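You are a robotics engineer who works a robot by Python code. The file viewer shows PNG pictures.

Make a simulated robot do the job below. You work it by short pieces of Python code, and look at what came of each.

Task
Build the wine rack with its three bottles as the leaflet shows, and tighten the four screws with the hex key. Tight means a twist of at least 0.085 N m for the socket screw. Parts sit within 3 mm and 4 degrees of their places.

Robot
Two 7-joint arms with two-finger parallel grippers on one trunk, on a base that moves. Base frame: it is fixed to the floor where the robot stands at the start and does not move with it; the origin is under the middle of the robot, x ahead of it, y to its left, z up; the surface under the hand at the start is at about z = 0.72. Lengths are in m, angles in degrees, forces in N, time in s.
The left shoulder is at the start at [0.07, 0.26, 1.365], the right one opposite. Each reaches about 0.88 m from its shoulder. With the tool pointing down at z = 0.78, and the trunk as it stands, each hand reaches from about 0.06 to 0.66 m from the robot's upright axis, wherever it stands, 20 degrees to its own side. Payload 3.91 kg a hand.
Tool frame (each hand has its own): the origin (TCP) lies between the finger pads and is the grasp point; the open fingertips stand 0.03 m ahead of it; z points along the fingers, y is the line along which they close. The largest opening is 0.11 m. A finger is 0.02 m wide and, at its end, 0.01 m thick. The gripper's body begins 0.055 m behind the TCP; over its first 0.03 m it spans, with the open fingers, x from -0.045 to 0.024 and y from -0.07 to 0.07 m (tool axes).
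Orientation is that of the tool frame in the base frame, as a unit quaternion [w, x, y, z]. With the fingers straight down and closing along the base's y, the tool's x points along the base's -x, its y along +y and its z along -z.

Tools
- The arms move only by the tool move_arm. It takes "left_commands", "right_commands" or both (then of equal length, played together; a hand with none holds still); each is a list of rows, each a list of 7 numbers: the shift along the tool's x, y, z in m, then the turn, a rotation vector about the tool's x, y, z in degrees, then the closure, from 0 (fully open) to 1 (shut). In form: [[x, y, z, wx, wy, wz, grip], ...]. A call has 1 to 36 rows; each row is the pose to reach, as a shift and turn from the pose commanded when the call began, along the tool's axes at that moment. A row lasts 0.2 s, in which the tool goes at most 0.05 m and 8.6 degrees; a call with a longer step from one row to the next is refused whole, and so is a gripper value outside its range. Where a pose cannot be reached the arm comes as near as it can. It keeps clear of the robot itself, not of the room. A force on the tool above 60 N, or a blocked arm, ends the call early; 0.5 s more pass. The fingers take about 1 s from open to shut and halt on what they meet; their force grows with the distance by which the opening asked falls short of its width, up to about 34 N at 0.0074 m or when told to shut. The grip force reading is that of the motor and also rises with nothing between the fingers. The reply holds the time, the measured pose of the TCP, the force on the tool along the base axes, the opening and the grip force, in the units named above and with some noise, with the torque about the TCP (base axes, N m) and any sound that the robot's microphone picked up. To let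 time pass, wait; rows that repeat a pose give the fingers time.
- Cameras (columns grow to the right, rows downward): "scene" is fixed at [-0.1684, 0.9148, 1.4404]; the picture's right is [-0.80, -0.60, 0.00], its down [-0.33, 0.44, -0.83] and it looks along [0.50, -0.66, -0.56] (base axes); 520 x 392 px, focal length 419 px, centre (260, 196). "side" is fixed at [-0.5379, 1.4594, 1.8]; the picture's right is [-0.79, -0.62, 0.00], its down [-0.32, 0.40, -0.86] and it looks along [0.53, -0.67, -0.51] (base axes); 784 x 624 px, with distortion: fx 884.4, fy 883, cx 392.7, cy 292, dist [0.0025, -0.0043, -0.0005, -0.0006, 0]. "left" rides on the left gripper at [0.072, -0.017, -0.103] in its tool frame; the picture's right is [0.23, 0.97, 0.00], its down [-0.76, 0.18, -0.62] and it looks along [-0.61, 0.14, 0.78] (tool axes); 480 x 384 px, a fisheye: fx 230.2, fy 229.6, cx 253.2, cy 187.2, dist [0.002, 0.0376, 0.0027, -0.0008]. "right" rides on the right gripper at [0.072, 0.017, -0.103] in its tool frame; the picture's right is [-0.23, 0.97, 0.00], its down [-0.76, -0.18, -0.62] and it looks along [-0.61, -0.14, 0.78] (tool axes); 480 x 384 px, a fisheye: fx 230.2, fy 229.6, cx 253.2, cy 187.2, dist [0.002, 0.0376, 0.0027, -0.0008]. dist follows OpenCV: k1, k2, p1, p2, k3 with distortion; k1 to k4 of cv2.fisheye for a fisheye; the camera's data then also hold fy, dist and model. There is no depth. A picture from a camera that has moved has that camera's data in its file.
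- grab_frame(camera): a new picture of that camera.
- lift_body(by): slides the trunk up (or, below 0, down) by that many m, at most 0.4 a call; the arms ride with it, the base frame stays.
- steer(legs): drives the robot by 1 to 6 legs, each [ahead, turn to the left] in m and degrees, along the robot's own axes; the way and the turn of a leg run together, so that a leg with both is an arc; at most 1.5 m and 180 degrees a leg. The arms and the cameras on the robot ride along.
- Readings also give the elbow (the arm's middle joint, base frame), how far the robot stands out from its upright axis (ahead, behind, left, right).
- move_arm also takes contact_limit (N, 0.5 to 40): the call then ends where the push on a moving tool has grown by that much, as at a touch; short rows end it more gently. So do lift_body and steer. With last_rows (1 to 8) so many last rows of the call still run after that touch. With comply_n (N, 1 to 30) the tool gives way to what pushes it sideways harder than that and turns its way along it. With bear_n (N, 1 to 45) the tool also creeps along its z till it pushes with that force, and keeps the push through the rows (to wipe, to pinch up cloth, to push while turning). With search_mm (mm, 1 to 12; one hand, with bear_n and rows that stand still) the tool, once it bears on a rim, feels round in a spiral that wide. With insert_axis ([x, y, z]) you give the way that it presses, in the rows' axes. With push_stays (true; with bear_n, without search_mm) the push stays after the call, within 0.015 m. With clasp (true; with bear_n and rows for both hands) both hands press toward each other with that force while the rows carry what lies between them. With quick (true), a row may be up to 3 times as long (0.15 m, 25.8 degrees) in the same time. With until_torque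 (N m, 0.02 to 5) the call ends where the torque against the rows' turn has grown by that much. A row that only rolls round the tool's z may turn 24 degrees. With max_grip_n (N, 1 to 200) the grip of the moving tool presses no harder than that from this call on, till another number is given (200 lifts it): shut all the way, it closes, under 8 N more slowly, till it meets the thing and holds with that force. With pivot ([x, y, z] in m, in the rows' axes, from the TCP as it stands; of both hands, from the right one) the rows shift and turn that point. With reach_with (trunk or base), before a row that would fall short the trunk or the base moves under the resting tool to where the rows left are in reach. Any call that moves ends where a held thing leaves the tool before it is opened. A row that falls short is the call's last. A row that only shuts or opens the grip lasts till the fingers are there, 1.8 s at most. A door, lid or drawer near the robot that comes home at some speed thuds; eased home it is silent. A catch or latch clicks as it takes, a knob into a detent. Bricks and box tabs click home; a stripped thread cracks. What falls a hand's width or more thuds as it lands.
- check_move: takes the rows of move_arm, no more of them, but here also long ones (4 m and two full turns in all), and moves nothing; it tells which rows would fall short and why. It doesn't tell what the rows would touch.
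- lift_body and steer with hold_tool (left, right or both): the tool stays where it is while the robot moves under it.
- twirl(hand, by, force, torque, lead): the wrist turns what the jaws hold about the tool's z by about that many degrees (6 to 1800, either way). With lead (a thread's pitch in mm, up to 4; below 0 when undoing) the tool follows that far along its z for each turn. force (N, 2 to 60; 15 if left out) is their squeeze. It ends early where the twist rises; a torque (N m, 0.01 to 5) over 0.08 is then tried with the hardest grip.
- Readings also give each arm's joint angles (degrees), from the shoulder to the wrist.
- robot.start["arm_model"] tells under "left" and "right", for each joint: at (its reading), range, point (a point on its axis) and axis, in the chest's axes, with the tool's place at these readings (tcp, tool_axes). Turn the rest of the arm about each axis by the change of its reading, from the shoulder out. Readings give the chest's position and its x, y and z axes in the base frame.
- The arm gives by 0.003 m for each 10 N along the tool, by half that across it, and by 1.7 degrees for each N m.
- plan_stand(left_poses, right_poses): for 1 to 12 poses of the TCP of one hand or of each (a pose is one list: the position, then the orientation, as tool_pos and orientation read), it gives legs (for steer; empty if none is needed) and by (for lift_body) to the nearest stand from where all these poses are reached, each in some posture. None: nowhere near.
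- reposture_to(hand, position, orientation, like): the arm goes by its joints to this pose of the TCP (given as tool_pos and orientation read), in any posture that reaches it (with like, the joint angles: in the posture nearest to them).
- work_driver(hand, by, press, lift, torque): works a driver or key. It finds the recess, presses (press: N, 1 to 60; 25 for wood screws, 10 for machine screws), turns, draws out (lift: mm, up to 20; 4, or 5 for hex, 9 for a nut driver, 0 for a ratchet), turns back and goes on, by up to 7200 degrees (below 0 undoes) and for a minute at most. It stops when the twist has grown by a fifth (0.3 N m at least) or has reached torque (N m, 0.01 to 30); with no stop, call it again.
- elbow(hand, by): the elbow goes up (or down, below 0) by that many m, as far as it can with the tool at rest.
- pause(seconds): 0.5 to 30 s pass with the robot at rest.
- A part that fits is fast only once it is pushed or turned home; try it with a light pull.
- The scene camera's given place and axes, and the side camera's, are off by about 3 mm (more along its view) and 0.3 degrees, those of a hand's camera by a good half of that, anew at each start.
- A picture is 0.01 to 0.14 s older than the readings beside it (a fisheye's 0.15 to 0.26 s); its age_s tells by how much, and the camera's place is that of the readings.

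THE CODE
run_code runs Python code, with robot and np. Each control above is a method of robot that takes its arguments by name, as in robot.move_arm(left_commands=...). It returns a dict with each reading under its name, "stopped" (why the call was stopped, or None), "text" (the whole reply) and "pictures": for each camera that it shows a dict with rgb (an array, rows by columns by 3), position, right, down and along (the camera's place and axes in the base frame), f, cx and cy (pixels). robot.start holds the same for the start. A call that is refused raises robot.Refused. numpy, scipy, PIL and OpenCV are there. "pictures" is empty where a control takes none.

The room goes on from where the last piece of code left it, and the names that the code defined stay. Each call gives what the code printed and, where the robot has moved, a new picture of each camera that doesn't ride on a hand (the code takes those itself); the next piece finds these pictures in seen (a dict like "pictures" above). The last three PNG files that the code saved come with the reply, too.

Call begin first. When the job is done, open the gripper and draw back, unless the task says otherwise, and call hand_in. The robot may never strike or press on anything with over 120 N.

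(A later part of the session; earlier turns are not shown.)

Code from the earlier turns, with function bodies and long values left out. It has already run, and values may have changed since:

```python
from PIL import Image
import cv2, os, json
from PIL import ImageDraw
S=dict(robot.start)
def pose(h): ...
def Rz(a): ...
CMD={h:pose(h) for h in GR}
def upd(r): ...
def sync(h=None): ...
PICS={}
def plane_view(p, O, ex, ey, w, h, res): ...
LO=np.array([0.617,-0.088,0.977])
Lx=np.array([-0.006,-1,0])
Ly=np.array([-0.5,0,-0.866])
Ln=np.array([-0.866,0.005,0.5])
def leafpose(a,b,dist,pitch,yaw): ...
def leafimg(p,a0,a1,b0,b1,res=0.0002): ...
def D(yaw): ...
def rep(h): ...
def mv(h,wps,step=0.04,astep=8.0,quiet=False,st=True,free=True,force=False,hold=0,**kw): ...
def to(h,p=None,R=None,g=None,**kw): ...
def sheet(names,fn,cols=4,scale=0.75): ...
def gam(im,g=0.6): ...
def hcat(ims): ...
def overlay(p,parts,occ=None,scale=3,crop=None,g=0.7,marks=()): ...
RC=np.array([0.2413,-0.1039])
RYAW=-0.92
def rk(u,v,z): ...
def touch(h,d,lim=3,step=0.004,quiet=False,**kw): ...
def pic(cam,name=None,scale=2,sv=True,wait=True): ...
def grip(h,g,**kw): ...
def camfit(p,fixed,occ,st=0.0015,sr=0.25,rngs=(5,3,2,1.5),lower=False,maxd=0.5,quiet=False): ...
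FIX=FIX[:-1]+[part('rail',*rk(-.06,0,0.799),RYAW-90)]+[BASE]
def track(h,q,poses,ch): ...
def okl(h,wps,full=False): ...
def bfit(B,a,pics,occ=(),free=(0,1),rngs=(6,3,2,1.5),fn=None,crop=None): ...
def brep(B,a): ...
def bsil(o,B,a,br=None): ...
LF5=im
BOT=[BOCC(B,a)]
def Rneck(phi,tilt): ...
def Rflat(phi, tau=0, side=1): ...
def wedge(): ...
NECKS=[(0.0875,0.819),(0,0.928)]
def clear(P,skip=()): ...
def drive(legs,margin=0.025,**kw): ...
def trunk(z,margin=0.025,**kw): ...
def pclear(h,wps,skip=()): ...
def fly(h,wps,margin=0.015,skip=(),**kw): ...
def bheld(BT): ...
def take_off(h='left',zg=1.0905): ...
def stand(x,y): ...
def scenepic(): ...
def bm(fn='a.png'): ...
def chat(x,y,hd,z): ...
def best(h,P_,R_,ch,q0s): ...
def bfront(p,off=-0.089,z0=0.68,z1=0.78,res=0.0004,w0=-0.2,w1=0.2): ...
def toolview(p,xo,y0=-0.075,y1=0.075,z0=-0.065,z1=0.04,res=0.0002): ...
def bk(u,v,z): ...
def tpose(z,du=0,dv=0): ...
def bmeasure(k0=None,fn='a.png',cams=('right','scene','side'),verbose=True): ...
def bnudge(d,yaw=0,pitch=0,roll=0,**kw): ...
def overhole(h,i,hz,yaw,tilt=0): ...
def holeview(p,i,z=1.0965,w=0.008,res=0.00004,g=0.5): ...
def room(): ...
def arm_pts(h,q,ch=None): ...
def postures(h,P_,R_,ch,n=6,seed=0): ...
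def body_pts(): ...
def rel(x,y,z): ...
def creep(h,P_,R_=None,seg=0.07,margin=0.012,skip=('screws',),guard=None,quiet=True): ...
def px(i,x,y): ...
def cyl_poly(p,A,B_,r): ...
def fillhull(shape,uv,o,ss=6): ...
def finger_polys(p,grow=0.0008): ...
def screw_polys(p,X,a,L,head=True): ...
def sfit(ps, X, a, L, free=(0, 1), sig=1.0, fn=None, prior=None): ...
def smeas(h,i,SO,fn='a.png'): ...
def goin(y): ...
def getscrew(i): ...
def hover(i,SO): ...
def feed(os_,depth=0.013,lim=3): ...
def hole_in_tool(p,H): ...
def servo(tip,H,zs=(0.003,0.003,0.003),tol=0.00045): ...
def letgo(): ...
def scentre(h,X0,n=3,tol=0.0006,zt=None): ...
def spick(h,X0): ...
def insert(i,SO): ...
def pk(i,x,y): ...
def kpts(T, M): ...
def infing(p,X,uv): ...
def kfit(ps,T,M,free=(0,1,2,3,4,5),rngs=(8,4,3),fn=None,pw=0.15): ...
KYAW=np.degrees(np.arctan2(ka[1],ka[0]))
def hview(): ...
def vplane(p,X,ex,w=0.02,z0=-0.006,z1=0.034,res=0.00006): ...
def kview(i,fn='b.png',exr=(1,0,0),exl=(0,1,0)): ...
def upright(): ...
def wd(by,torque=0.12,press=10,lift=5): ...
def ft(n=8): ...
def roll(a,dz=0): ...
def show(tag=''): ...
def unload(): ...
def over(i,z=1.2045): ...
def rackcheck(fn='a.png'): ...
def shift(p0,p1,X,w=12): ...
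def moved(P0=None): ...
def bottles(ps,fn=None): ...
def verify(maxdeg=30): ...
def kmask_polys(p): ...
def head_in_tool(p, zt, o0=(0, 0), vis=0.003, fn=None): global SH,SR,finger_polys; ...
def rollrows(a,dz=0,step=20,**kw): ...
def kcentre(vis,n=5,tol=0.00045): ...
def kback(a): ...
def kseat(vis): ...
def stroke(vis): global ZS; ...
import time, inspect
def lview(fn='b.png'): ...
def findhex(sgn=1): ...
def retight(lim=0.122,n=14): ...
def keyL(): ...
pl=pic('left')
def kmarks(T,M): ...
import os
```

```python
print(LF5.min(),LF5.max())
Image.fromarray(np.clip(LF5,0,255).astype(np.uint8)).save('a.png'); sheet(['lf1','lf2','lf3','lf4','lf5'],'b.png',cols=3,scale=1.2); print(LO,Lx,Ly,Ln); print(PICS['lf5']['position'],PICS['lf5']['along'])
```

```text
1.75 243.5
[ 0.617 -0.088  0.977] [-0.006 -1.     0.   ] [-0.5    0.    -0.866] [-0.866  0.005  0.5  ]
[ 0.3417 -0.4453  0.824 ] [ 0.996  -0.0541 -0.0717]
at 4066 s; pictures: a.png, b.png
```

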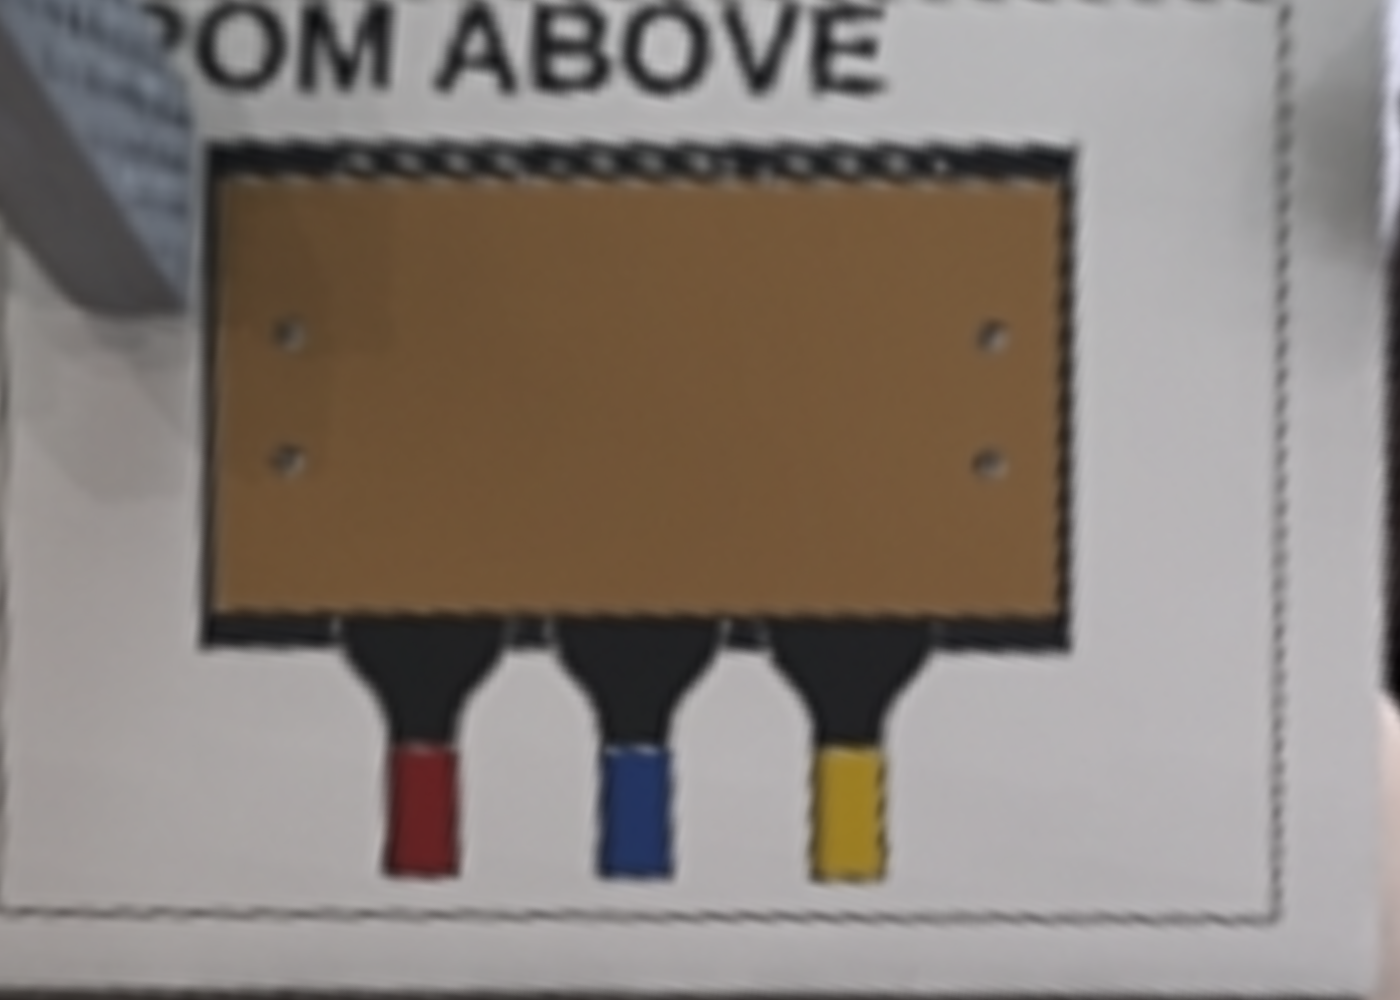

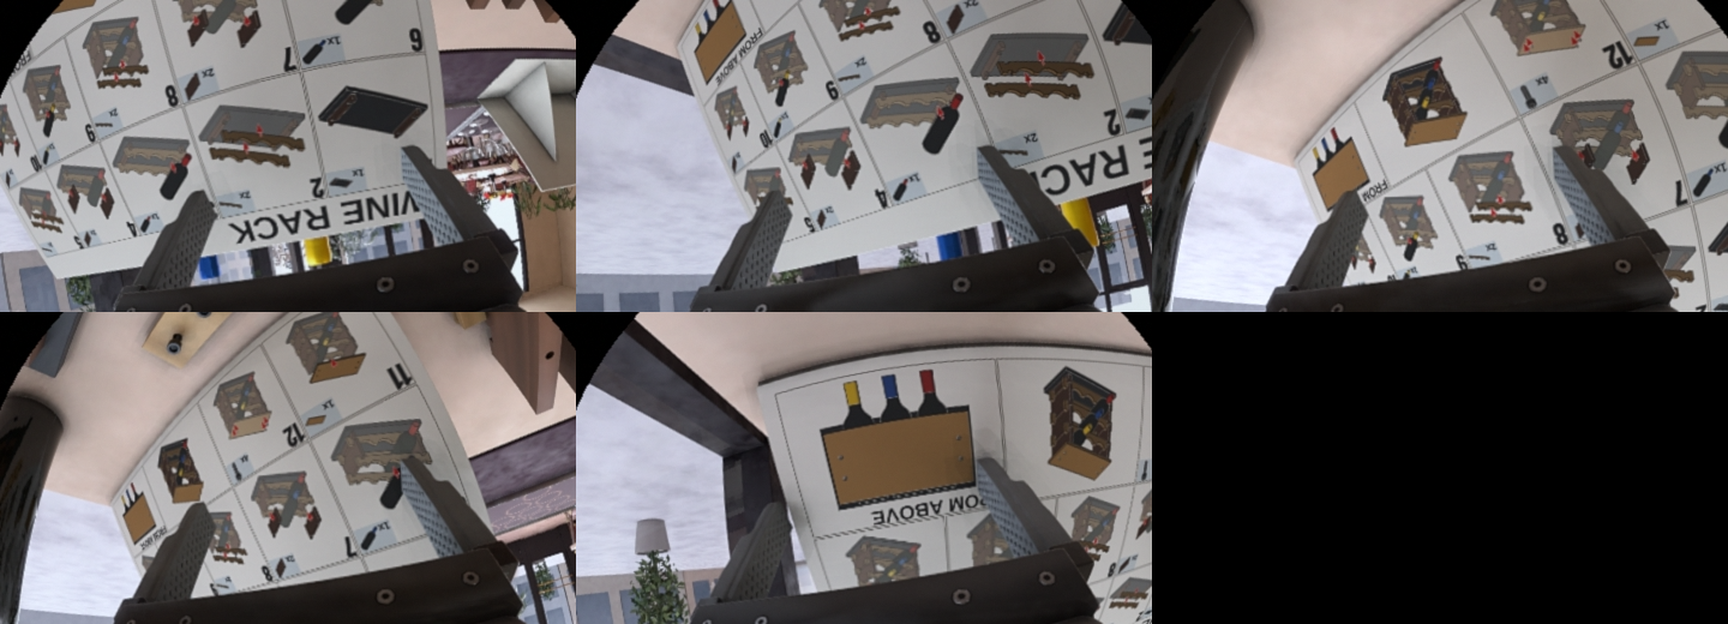

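```python
fly('right',[([0.125,-0.43,1.24],D(KYAW-180),0.0)]); print(clear(body_pts()),S['right_elbow'])
drive([[-0.35,0],[0,20]]); sync(); rep('left'); rep('right'); print(S['robot x, y, heading'],S['chest position'],clear(body_pts()),S['left_elbow'],S['right_elbow'])
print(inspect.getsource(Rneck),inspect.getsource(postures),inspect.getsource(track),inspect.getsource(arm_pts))
```

```text
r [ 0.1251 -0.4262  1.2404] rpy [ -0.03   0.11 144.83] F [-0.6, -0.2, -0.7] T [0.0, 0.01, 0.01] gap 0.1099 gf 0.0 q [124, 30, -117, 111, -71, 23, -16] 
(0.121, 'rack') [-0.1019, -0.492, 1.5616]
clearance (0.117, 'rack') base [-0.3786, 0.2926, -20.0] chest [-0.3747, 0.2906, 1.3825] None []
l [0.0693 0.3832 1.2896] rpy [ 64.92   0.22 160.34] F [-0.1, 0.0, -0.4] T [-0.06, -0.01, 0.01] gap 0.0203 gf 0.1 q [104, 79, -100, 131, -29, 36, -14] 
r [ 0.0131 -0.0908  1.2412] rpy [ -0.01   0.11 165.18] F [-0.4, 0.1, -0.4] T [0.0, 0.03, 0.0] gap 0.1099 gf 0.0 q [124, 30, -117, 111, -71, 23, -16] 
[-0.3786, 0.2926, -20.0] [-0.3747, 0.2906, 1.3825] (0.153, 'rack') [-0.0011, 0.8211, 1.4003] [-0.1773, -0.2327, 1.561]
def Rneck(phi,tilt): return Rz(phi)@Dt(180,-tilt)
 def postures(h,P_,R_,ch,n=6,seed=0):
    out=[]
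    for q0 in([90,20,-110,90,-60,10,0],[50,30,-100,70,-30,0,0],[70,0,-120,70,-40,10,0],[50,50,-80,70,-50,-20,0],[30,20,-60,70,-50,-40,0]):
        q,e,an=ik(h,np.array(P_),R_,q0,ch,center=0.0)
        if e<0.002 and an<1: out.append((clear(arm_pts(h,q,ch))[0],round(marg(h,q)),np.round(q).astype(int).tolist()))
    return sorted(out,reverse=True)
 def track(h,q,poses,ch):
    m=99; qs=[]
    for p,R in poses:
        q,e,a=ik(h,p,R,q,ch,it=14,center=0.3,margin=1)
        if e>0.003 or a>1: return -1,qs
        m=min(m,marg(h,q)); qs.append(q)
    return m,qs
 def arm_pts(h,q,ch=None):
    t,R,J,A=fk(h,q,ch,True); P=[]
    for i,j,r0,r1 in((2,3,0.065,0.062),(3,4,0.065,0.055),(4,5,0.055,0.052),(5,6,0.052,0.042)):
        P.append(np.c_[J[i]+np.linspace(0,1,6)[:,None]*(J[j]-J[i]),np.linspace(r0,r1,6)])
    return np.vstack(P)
at 4075 s; pictures: scene, side
```

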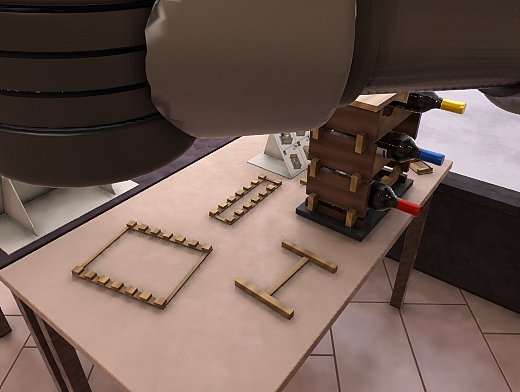

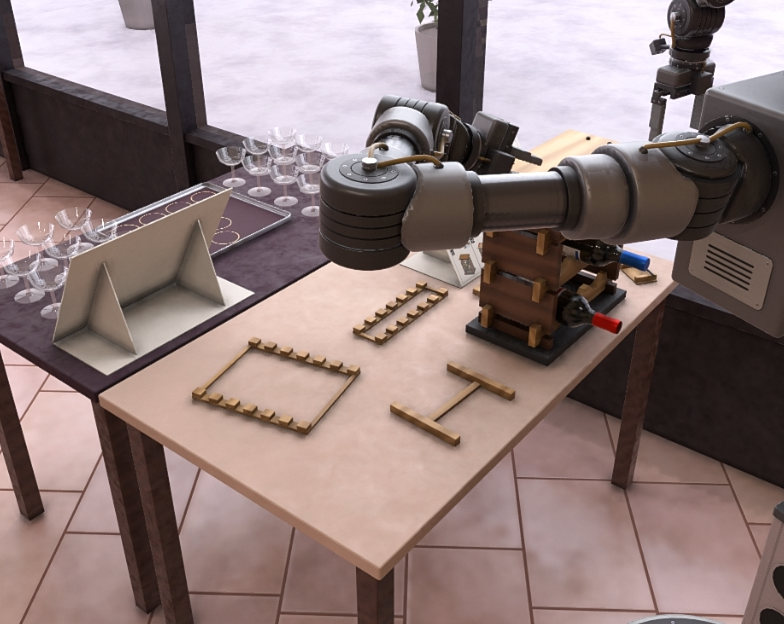

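```python
WL=[([0.06,0.33,1.20],Rflat(-85,30,1)),([0.04,0.22,1.02],Rflat(-55,20,1))]
print(pclear('left',WL),okl('left',WL,True))
fly('left',WL[:1]); print(clear(body_pts()),S['left_elbow'])
creep('left',*WL[1],seg=0.08); grip('left',0.0); rep('left')
pl=camfit(pic('left'),FIX,FIX+BOT); overlay(pl,FIX,FIX+BOT,scale=2.5).save('a.png')
```

```text
(0.148, 'rack') 8 rows: every row is in reach
l [0.0601 0.3329 1.198 ] rpy [  60.06   -0.04 -175.12] F [0.2, 0.0, -0.5] T [-0.02, 0.01, 0.01] gap 0.0203 gf 0.1 q [117, 65, -145, 144, -1, -11, -13] 
(0.151, 'rack') [0.054, 0.7712, 1.4401]
Traceback (most recent call last):
  File "code279", line 4, in <module>
    creep('left',*WL[1],seg=0.08); grip('left',0.0); rep('left')
    ~~~~~^^^^^^^^^^^^^^^^^^^^^^^^
  File "code174", line 8, in creep
    mv(h,[(p,R)],step=0.015,quiet=True,st=(i==n),**kw)
    ~~^^^^^^^^^^^^^^^^^^^^^^^^^^^^^^^^^^^^^^^^^^^^^^^^
  File "code15", line 11, in mv
    if 'short' in c['text']: raise RuntimeError('NOT MOVED: '+c['text'])
                             ^^^^^^^^^^^^^^^^^^^^^^^^^^^^^^^^^^^^^^^^^^^
RuntimeError: NOT MOVED: left hand would fall short: row 2 (row 2: joint 4 at its end (1 is at the shoulder); short by 0.014 m and 2.0 degrees; another posture of the arm reaches the last pose; with reach_with the robot looks for a place from which the rows are in reach)
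at 4079 s; pictures: scene, side
```

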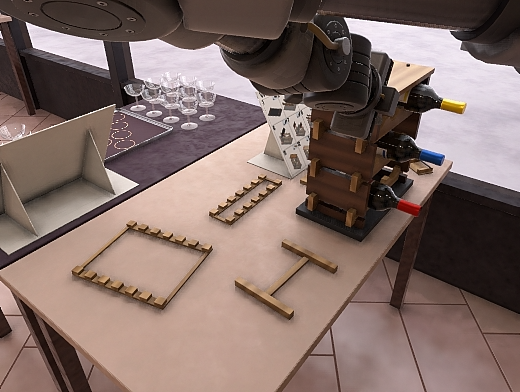

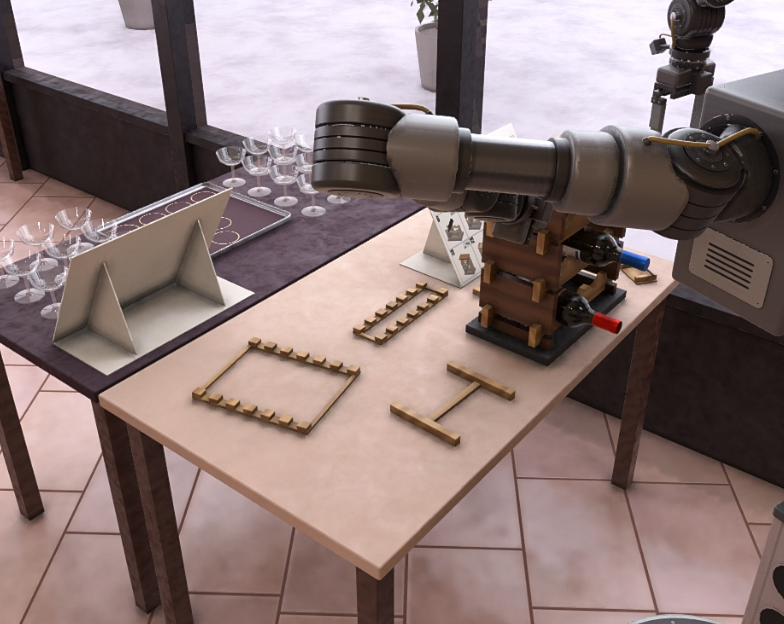

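```python
rep('left')
WL=[([0.055,0.24,1.04],Rflat(-85,25,1)),([0.03,0.15,0.95],Rflat(-58,15,1))]
print(pclear('left',WL),okl('left',WL,True))
creep('left',*WL[0],seg=0.08); creep('left',*WL[1],seg=0.06); grip('left',0.0); print(clear(body_pts()))
pl=camfit(pic('left'),FIX,FIX+BOT); overlay(pl,FIX,FIX+BOT,scale=2.5).save('a.png')
```

```text
l [0.0601 0.3329 1.198 ] rpy [  60.06   -0.04 -175.12] F [0.2, 0.0, -0.5] T [-0.02, 0.01, 0.01] gap 0.0203 gf 0.1 q [117, 65, -145, 144, -1, -11, -13] 
(0.112, 'rack') 8 rows: every row is in reach
  at [0.055 0.24  1.04 ] pred (0.159, 'rack') arm (0.266, 'rack') elbow [0.1041, 0.6725, 1.2723]
  at [0.03 0.15 0.95] pred (0.112, 'rack') arm (0.229, 'rack') elbow [0.0108, 0.5612, 1.0864]
l [0.0293 0.1501 0.9496] rpy [  75.01   -0.08 -147.85] F [0.1, 0.3, -0.4] T [0.01, 0.0, 0.0] gap 0.11 gf 0.2 q [36, 24, -112, 104, 57, -29, -59] 
(0.103, 'rack')
cam moved mm [ 0.1 -0.2  1. ] deg [ 0.2  -0.2  -0.06] n 620 med 0.34
at 4092 s; pictures: scene, side, a.png
```

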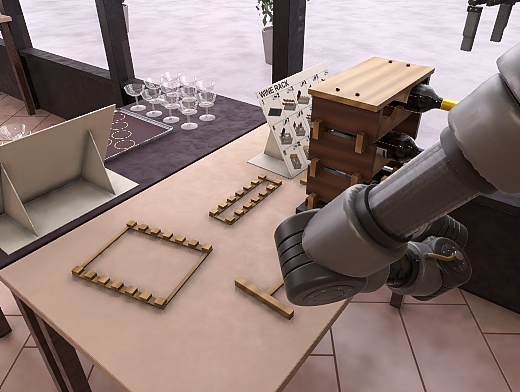

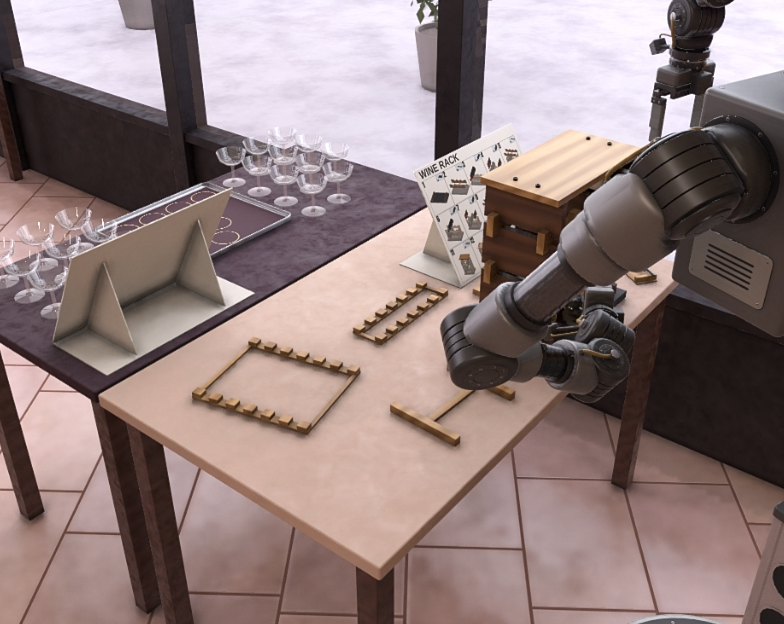

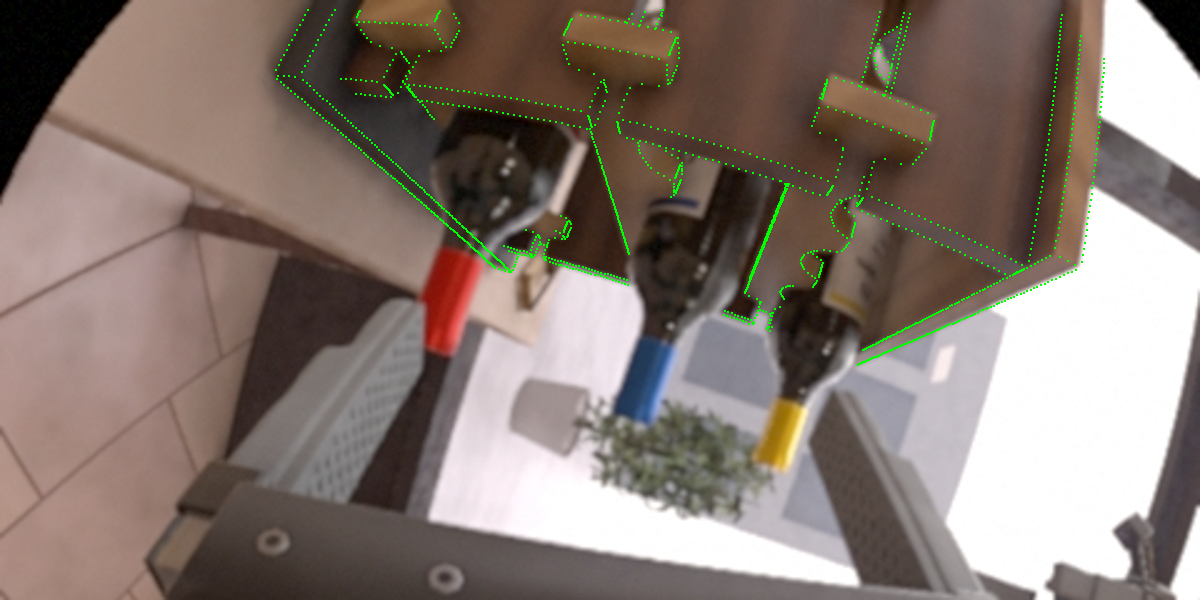

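```python
def necks(p,fn='b.png',quiet=False):
    ims=[]; out=[]; U=Rz(RYAW)@[1,0,0]; res=0.0002
    for (v,z),nm in zip(NECKS,['red','blue','yellow']):
        c=p['position']-rk(-0.17,v,z); c-=U*(c@U); c/=np.linalg.norm(c); ey=np.cross(c,U); ey*=-np.sign(ey[2]) if abs(ey[2])>0.05 else 1
        O=rk(-0.23,v,z)-ey*0.03; A=plane_view(p,O,U,ey,0.12,0.06,res).astype(float)
        col={'red':A[...,0]-(A[...,1]+A[...,2])/2,'blue':A[...,2]-A[...,0],'yellow':(A[...,0]+A[...,1])/2-A[...,2]}[nm]
        us=-0.23+(np.arange(A.shape[1])+.5)*res; pr_=col[110:190].mean(0); ins=np.median(pr_[(us>-0.19)&(us<-0.165)])
        def cross(lo,hi,outside):
            m=(us>lo)&(us<hi); o=np.median(pr_[(us>outside[0])&(us<outside[1])]); f=np.clip((pr_[m]-o)/(ins-o),0,1); return f.sum()*res
        g=np.gradient(cv2.GaussianBlur(pr_[None],(0,0),4)[0]); m=(us>-0.22)&(us<-0.185); e0=us[m][g[m].argmax()]; m=(us>-0.165)&(us<-0.13); e1=us[m][g[m].argmin()]
        t0=e0+0.005-cross(e0-0.005,e0+0.005,(e0-0.008,e0-0.004)); t1=e1-0.005+cross(e1-0.005,e1+0.005,(e1+0.004,e1+0.008))
        out.append((t0,t1))
        im=gam(Image.fromarray(A.astype(np.uint8)),0.8); dd=ImageDraw.Draw(im,'RGBA')
        for u_ in(-0.199,-0.144): dd.line([((u_+0.23)/res,0),((u_+0.23)/res,im.height)],fill=(0,255,0,200))
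        for u_ in(t0,t1): dd.line([((u_+0.23)/res,0),((u_+0.23)/res,50)],fill=(255,0,255,255))
        ims.append(im)
    if fn: hcat(ims).save(fn)
    if not quiet: print('tips',[round(o[0]*1000,1) for o in out],'foil edges',[round(o[1]*1000,1) for o in out],'camera u %.3f'%((p['position']-np.r_[RC,0])@U))
    return np.array(out)
o=necks(pl); bottles([pl])
K=[FIX[i] for i in (0,15,2,3,4)]; p2=camfit(pic('left'),K,FIX+BOT); necks(p2,None); necks(pic('left'),None)
```

```text
tips [np.float64(-207.5), np.float64(-210.3), np.float64(-208.5)] foil edges [np.float64(-152.0), np.float64(-155.2), np.float64(-154.4)] camera u -0.212
bottle [ 0.3401 -0.018   0.819 ] [-0.9999  0.0161  0.    ] r 0.0360 n 50 med 0.42
  rack frame: bottom u 0.0974 tip u -0.2006 | at the middle v 0.0875 z 0.8190 | yaw -0.00 pitch 0.00
bottle [ 0.3294 -0.1055  0.928 ] [-0.9999  0.0161  0.    ] r 0.0360 n 82 med 0.23
  rack frame: bottom u 0.0882 tip u -0.2098 | at the middle v -0.0002 z 0.9280 | yaw -0.00 pitch 0.00
bottle [ 0.3304 -0.193   1.038 ] [-0.9999  0.0161  0.    ] r 0.0360 n 77 med 0.26
  rack frame: bottom u 0.0905 tip u -0.2075 | at the middle v -0.0876 z 1.0380 | yaw -0.00 pitch 0.00
cam moved mm [1.  0.9 1.3] deg [ 0.02  0.07 -0.05] n 197 med 0.26
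tips [np.float64(-207.1), np.float64(-209.5), np.float64(-207.2)] foil edges [np.float64(-151.3), np.float64(-154.2), np.float64(-152.7)] camera u -0.211
tips [np.float64(-207.7), np.float64(-210.3), np.float64(-208.1)] foil edges [np.float64(-152.4), np.float64(-155.0), np.float64(-153.4)] camera u -0.212
at 4093 s; pictures: scene, side, b.png
```

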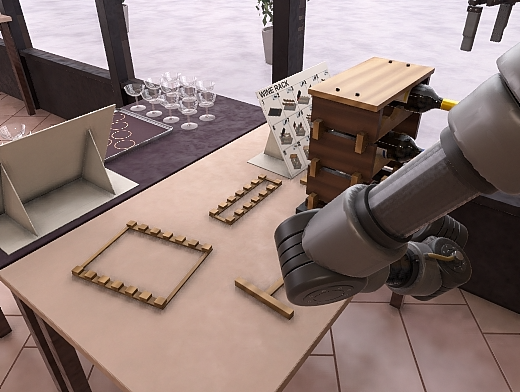

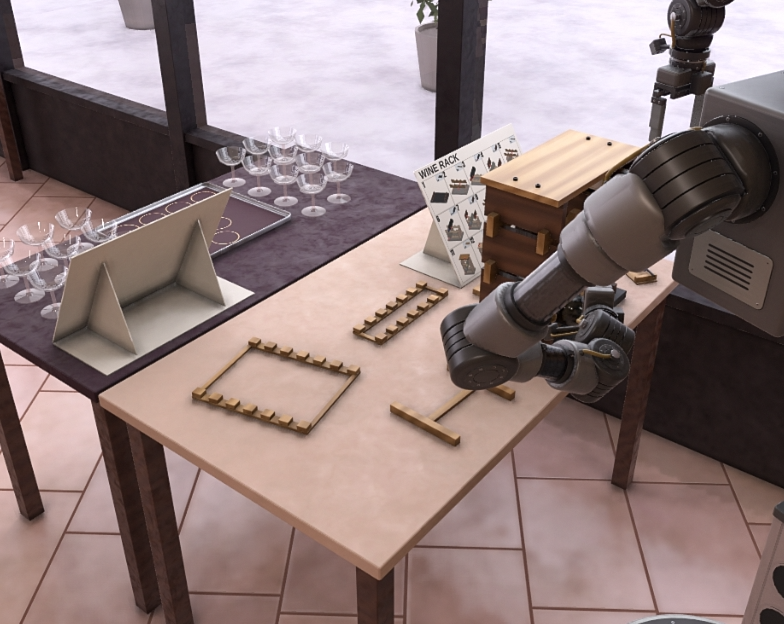

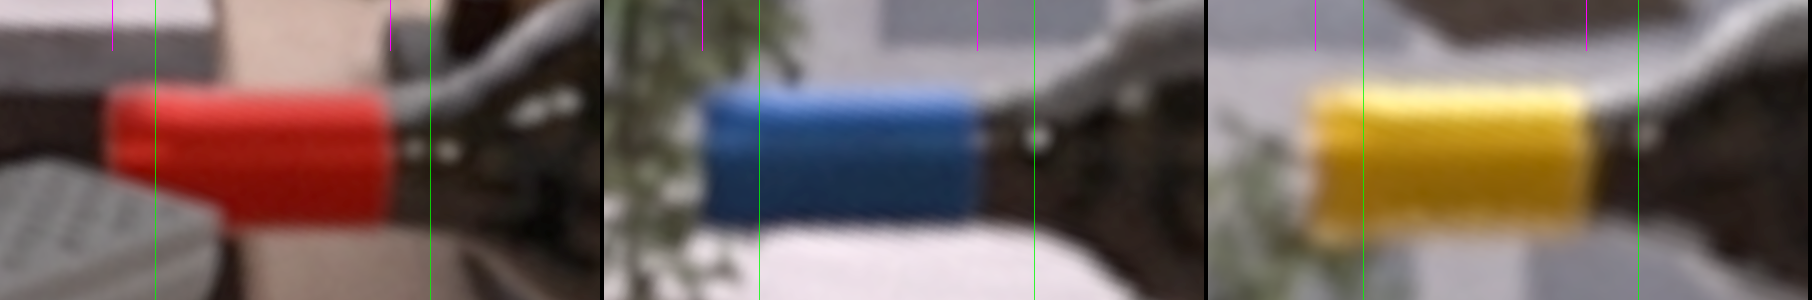

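```python
def nm(n=4,fn=None):
    A=[necks(camfit(pic('left'),FIX,FIX+BOT,quiet=True),fn if i==0 else None,quiet=True) for i in range(n)]; A=np.array(A)*1000
    print('t %.0f tips'%S['t'],A[:,:,0].mean(0).round(1),'foil',A[:,:,1].mean(0).round(1),'sd',A[:,:,0].std(0).round(2)); return A.mean(0)
a0=nm()
for i in range(4): upd(robot.pause(seconds=30))
a1=nm()
```

```text
t 4095 tips [-207.4 -210.2 -208.4] foil [-151.9 -155.  -154.3] sd [0.01 0.1  0.04]
t 4217 tips [-207.4 -210.2 -208.4] foil [-151.9 -154.9 -154.2] sd [0.04 0.08 0.13]
at 4217 s; pictures: scene, side
```

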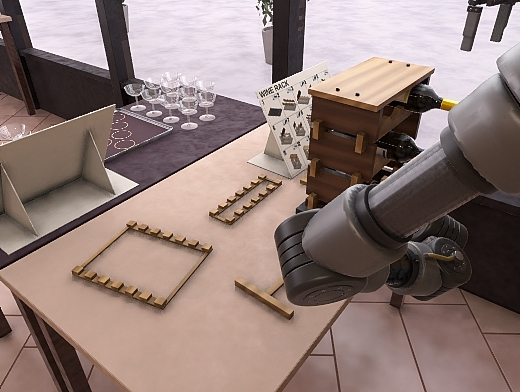

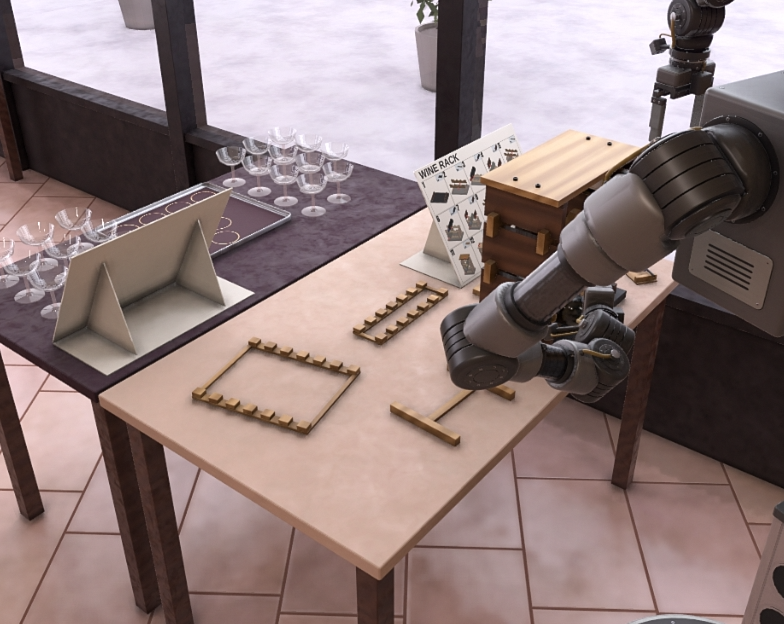

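```python
RP=Rneck(RYAW,65); print(RP.round(2))
def front(i,u): v,z=NECKS[i]; return rk(u-0.0314,v,z+0.0036)
W=[([-0.03,-0.25,1.22],Rneck(0,25),1.0),([-0.05,-0.23,1.12],Rneck(0,55),1.0),(front(2,-0.25),RP,1.0)]
print(pclear('right',W),okl('right',W,True))
fly('right',W[:2],step=0.025); print(clear(body_pts()),S['right_elbow'])
fly('right',W[2:],step=0.015); print(clear(body_pts()),S['right_elbow'])
hcat([Image.fromarray(pic('right')['rgb']),Image.fromarray(pic('left')['rgb'])]).resize((1600,640)).save('a.png')
```

```text
[[ 0.42 -0.02  0.91]
 [-0.01 -1.   -0.01]
 [ 0.91  0.   -0.42]]
(0.058, 'neck') 10 rows: every row is in reach
r [-0.0493 -0.2293  1.1178] rpy [ -0.35  54.92 179.82] F [0.3, -0.2, -0.2] T [0.01, 0.01, 0.0] gap 0.0 gf 23.4 q [95, 82, -126, 130, -5, -29, -93] 
(0.077, 'neck') [-0.4538, -0.3521, 1.3711]
r [-0.0399 -0.1871  1.0416] rpy [  0.04  64.93 179.21] F [0.4, -0.5, -0.2] T [0.04, 0.0, -0.04] gap 0.0 gf 24.1 q [60, 70, -121, 124, 40, -30, -121] 
(0.046, 'neck') [-0.3957, -0.3451, 1.2917]
at 4225 s; pictures: scene, side, a.png
```

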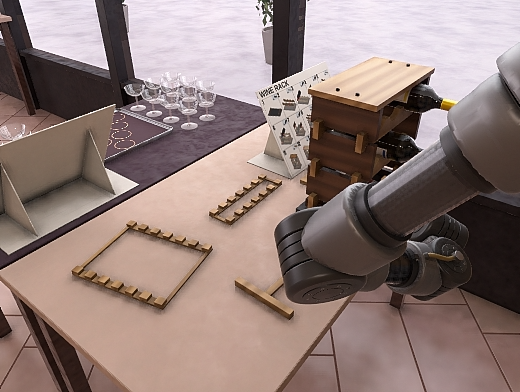

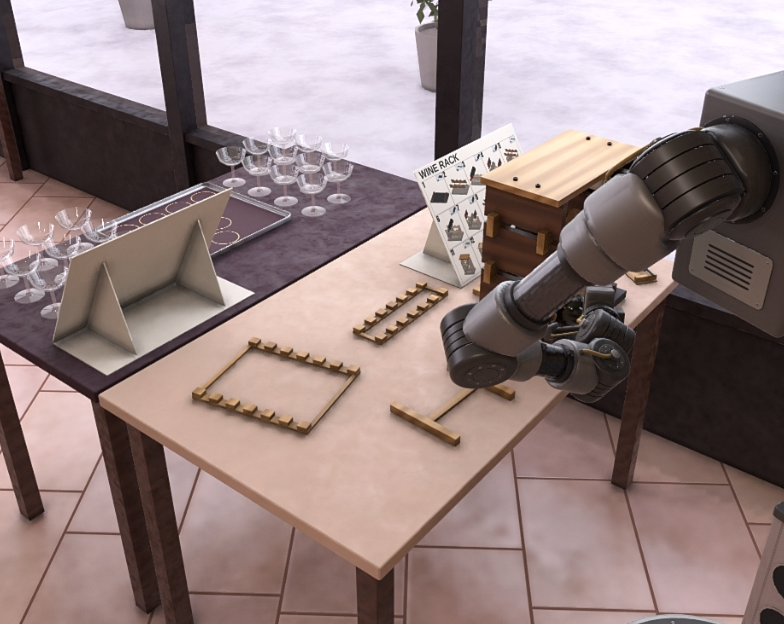

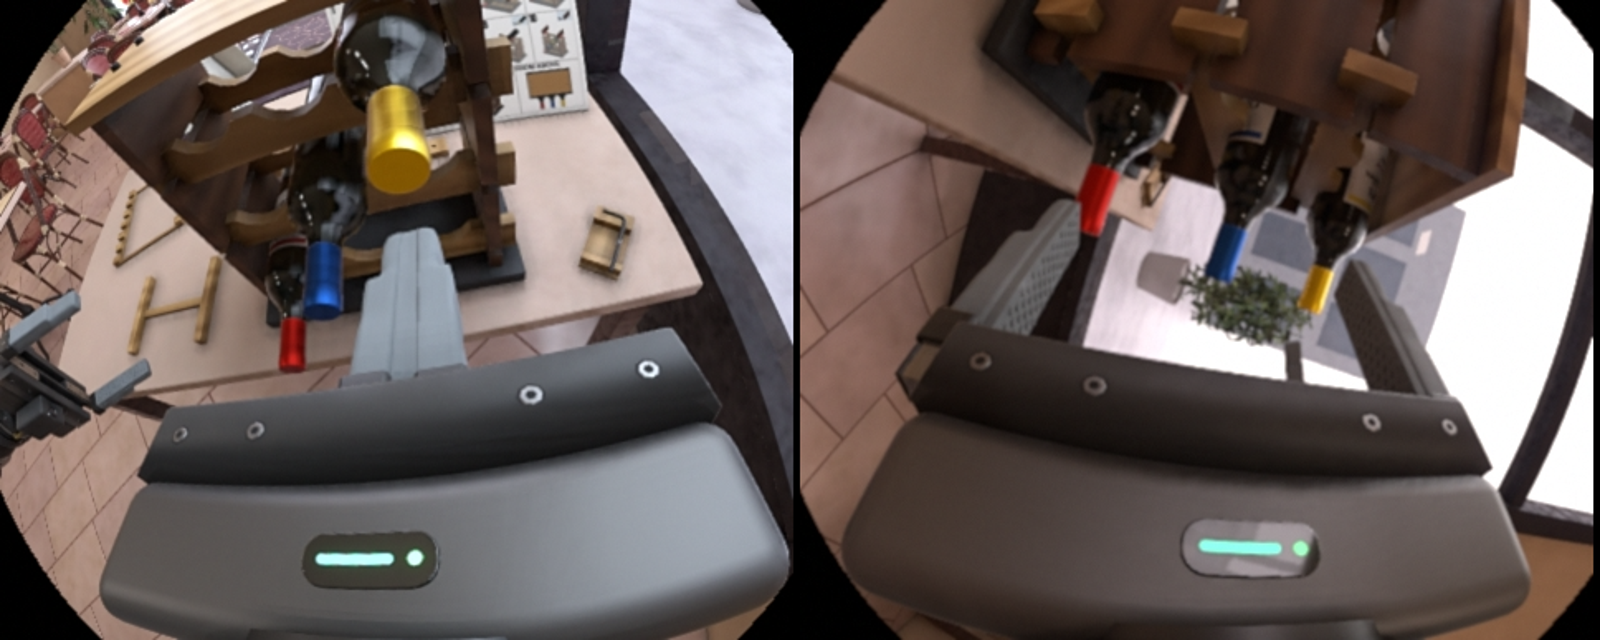

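```python
U=Rz(RYAW)@[1,0,0]
def tipu():
    t,R=pose('right'); X=t+R@[0.01,0,0.03]; return (Rz(-RYAW)@(X-np.r_[RC,0]))
to('right',front(2,-0.218),RP,step=0.005,contact_limit=2); print(tipu())
st=touch('right',U*0.016,lim=1.5,step=0.001); print(tipu()); a=nm(2,'b.png')
hcat([Image.fromarray(pic('right')['rgb']),Image.fromarray(pic('left')['rgb'])]).resize((1600,640)).save('a.png')
```

```text
r [-0.0098 -0.1874  1.0415] rpy [  0.04  64.93 179.21] F [-0.1, -0.7, -0.5] T [0.03, 0.02, 0.03] gap 0.0 gf 24.0 q [63, 67, -119, 121, 36, -32, -116] 
[-0.2183 -0.0875  1.0378]
  ! stopped in row 10 (right hand): the force on the tool changed by as much as was asked; the commanded pose now lies on the row's line, as far along as the tool got []
touch [-0.0025 -0.1875  1.0412] [-0.8, -0.1, 1.6] -> r [-0.0025 -0.1875  1.041 ] rpy [  0.04  64.93 179.21] F [-0.4, 0.3, 0.7] T [0.01, 0.02, -0.02] gap 0.0 gf 24.0 q [63, 66, -118, 120, 35, -32, -115] 
[-0.211  -0.0875  1.0373]
t 4232 tips [-207.4 -210.6 -209.6] foil [-152.2 -155.2 -154.5] sd [0.03 0.01 0.01]
at 4233 s; pictures: scene, side, b.png, a.png
```

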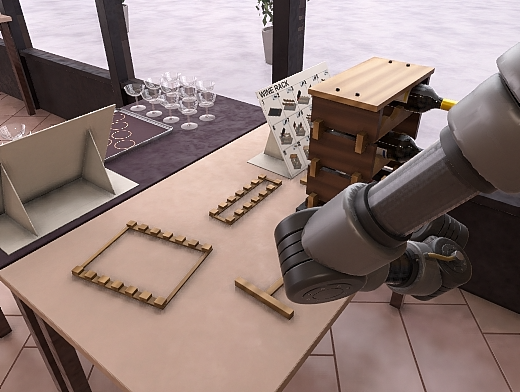

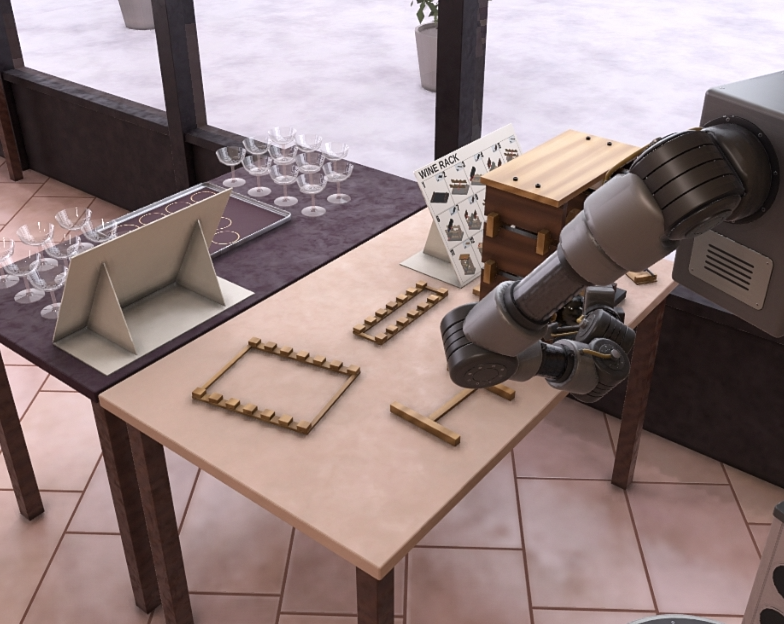

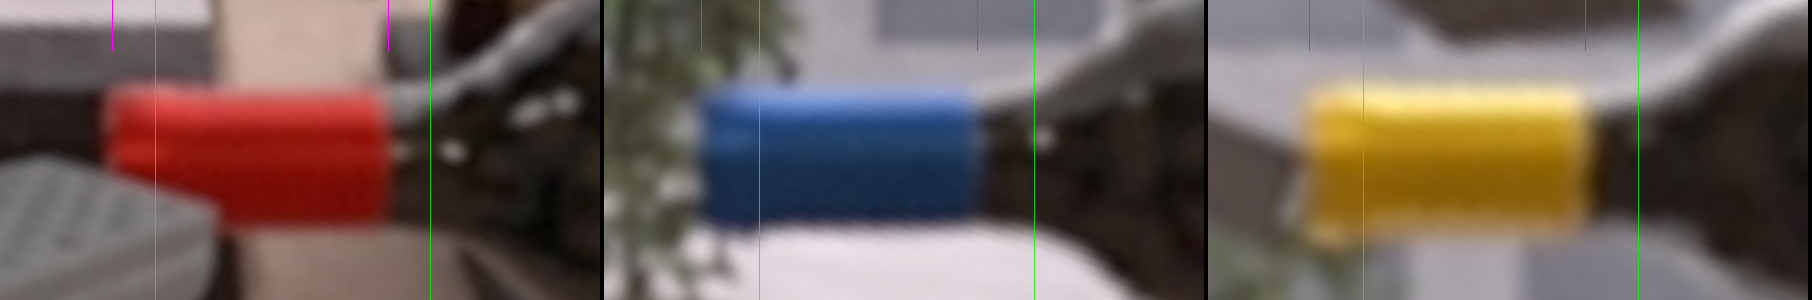

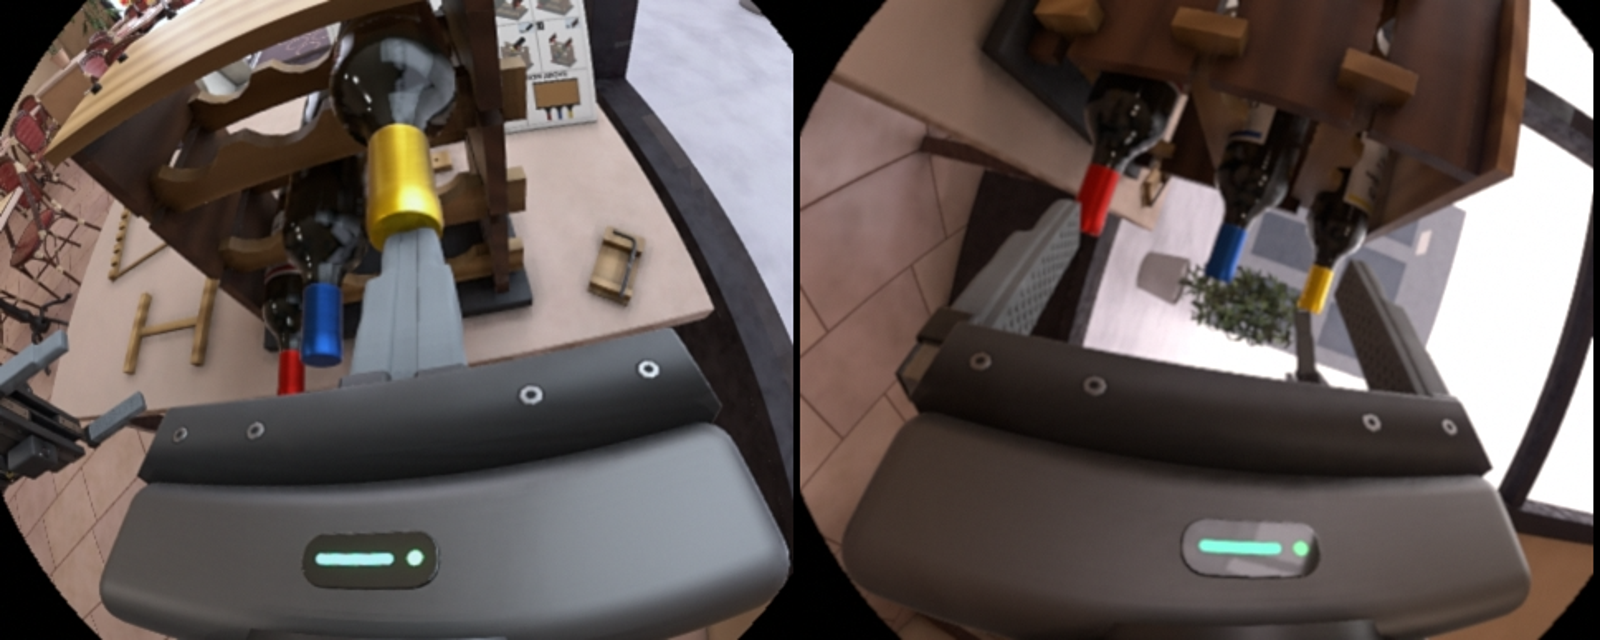

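```python
def push(i,u,lim=13):
    v,z=NECKS[i]; t,R=CMD['right']; d=u-tipu()[0]
    r=mv('right',[(t+U*d,R)],step=0.0006,contact_limit=lim,free=False,quiet=True,hold=2); print('  pushed to',(tipu()*1000).round(1),'F',S['right_contact_force'],S['stopped'])
    t,R=CMD['right']; mv('right',[(t-U*0.008,R)],step=0.001,free=False,quiet=True)
push(2,-0.203); a=nm(2,'b.png')
```

```text
pushed to [-205.3  -89.4 1038.4] F [-4.1, -0.6, -0.6] None
t 4242 tips [-207.3 -210.4 -204.5] foil [-152.1 -154.9 -149.6] sd [0.04 0.07 0.03]
at 4242 s; pictures: scene, side, b.png
```

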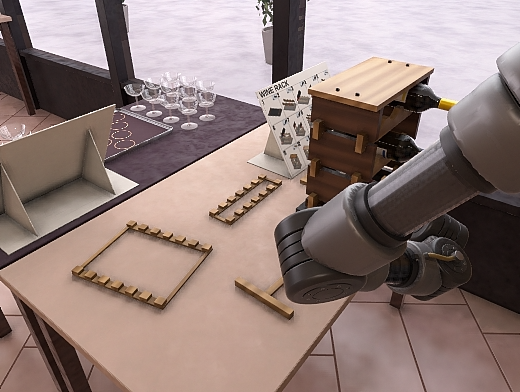

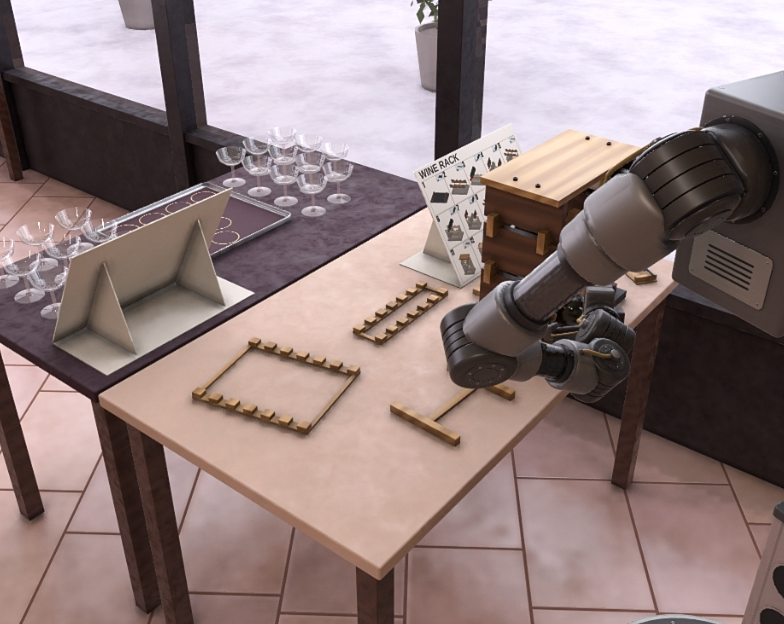

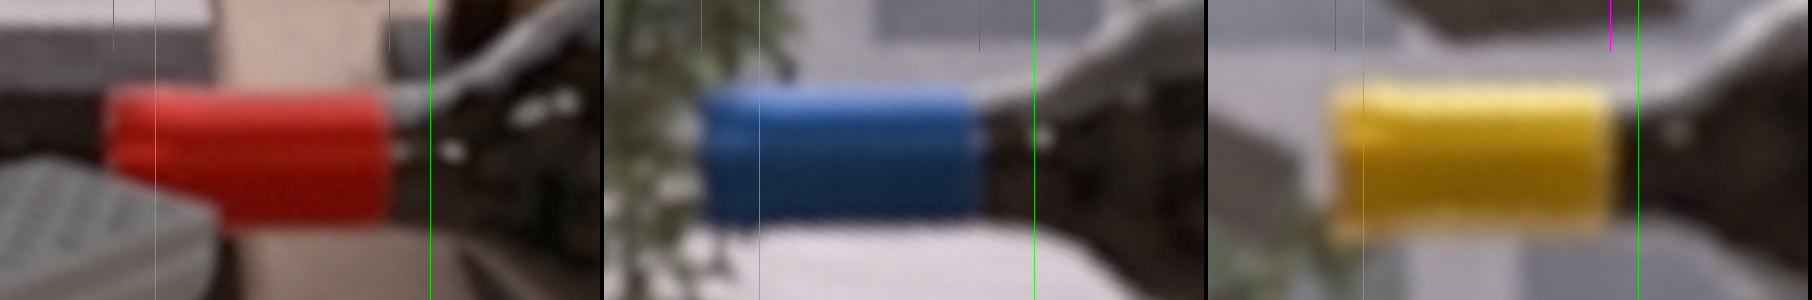

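```python
def push(i,u,lim=13):
    for k in range(6):
        t,R=CMD['right']; e=u-tipu()[0]
        if e<0.0005: break
        d=e-0.001 if e>0.004 else max(e*0.8,0.0006)
        mv('right',[(t+U*d,R)],step=0.0006,contact_limit=lim,free=False,quiet=True,hold=2); print('  pushed to',(tipu()*1000).round(1),'F',S['right_contact_force'],S['stopped'])
        if S['stopped']: break
    t,R=CMD['right']; mv('right',[(t-U*0.010,R)],step=0.001,free=False,quiet=True)
push(2,-0.2005); a=nm(2,'b.png')
```

```text
pushed to [-203.8  -87.  1039.2] F [-5.4, -1.6, 0.1] None
  pushed to [-202.3  -86.7 1038.6] F [-4.6, -1.6, 1.1] None
  pushed to [-199.1  -88.6 1039. ] F [-6.6, 0.2, 0.2] None
t 4257 tips [-207.4 -210.4 -200.1] foil [-152.1 -154.8 -145. ] sd [0.01 0.   0.05]
at 4257 s; pictures: scene, side, b.png
```

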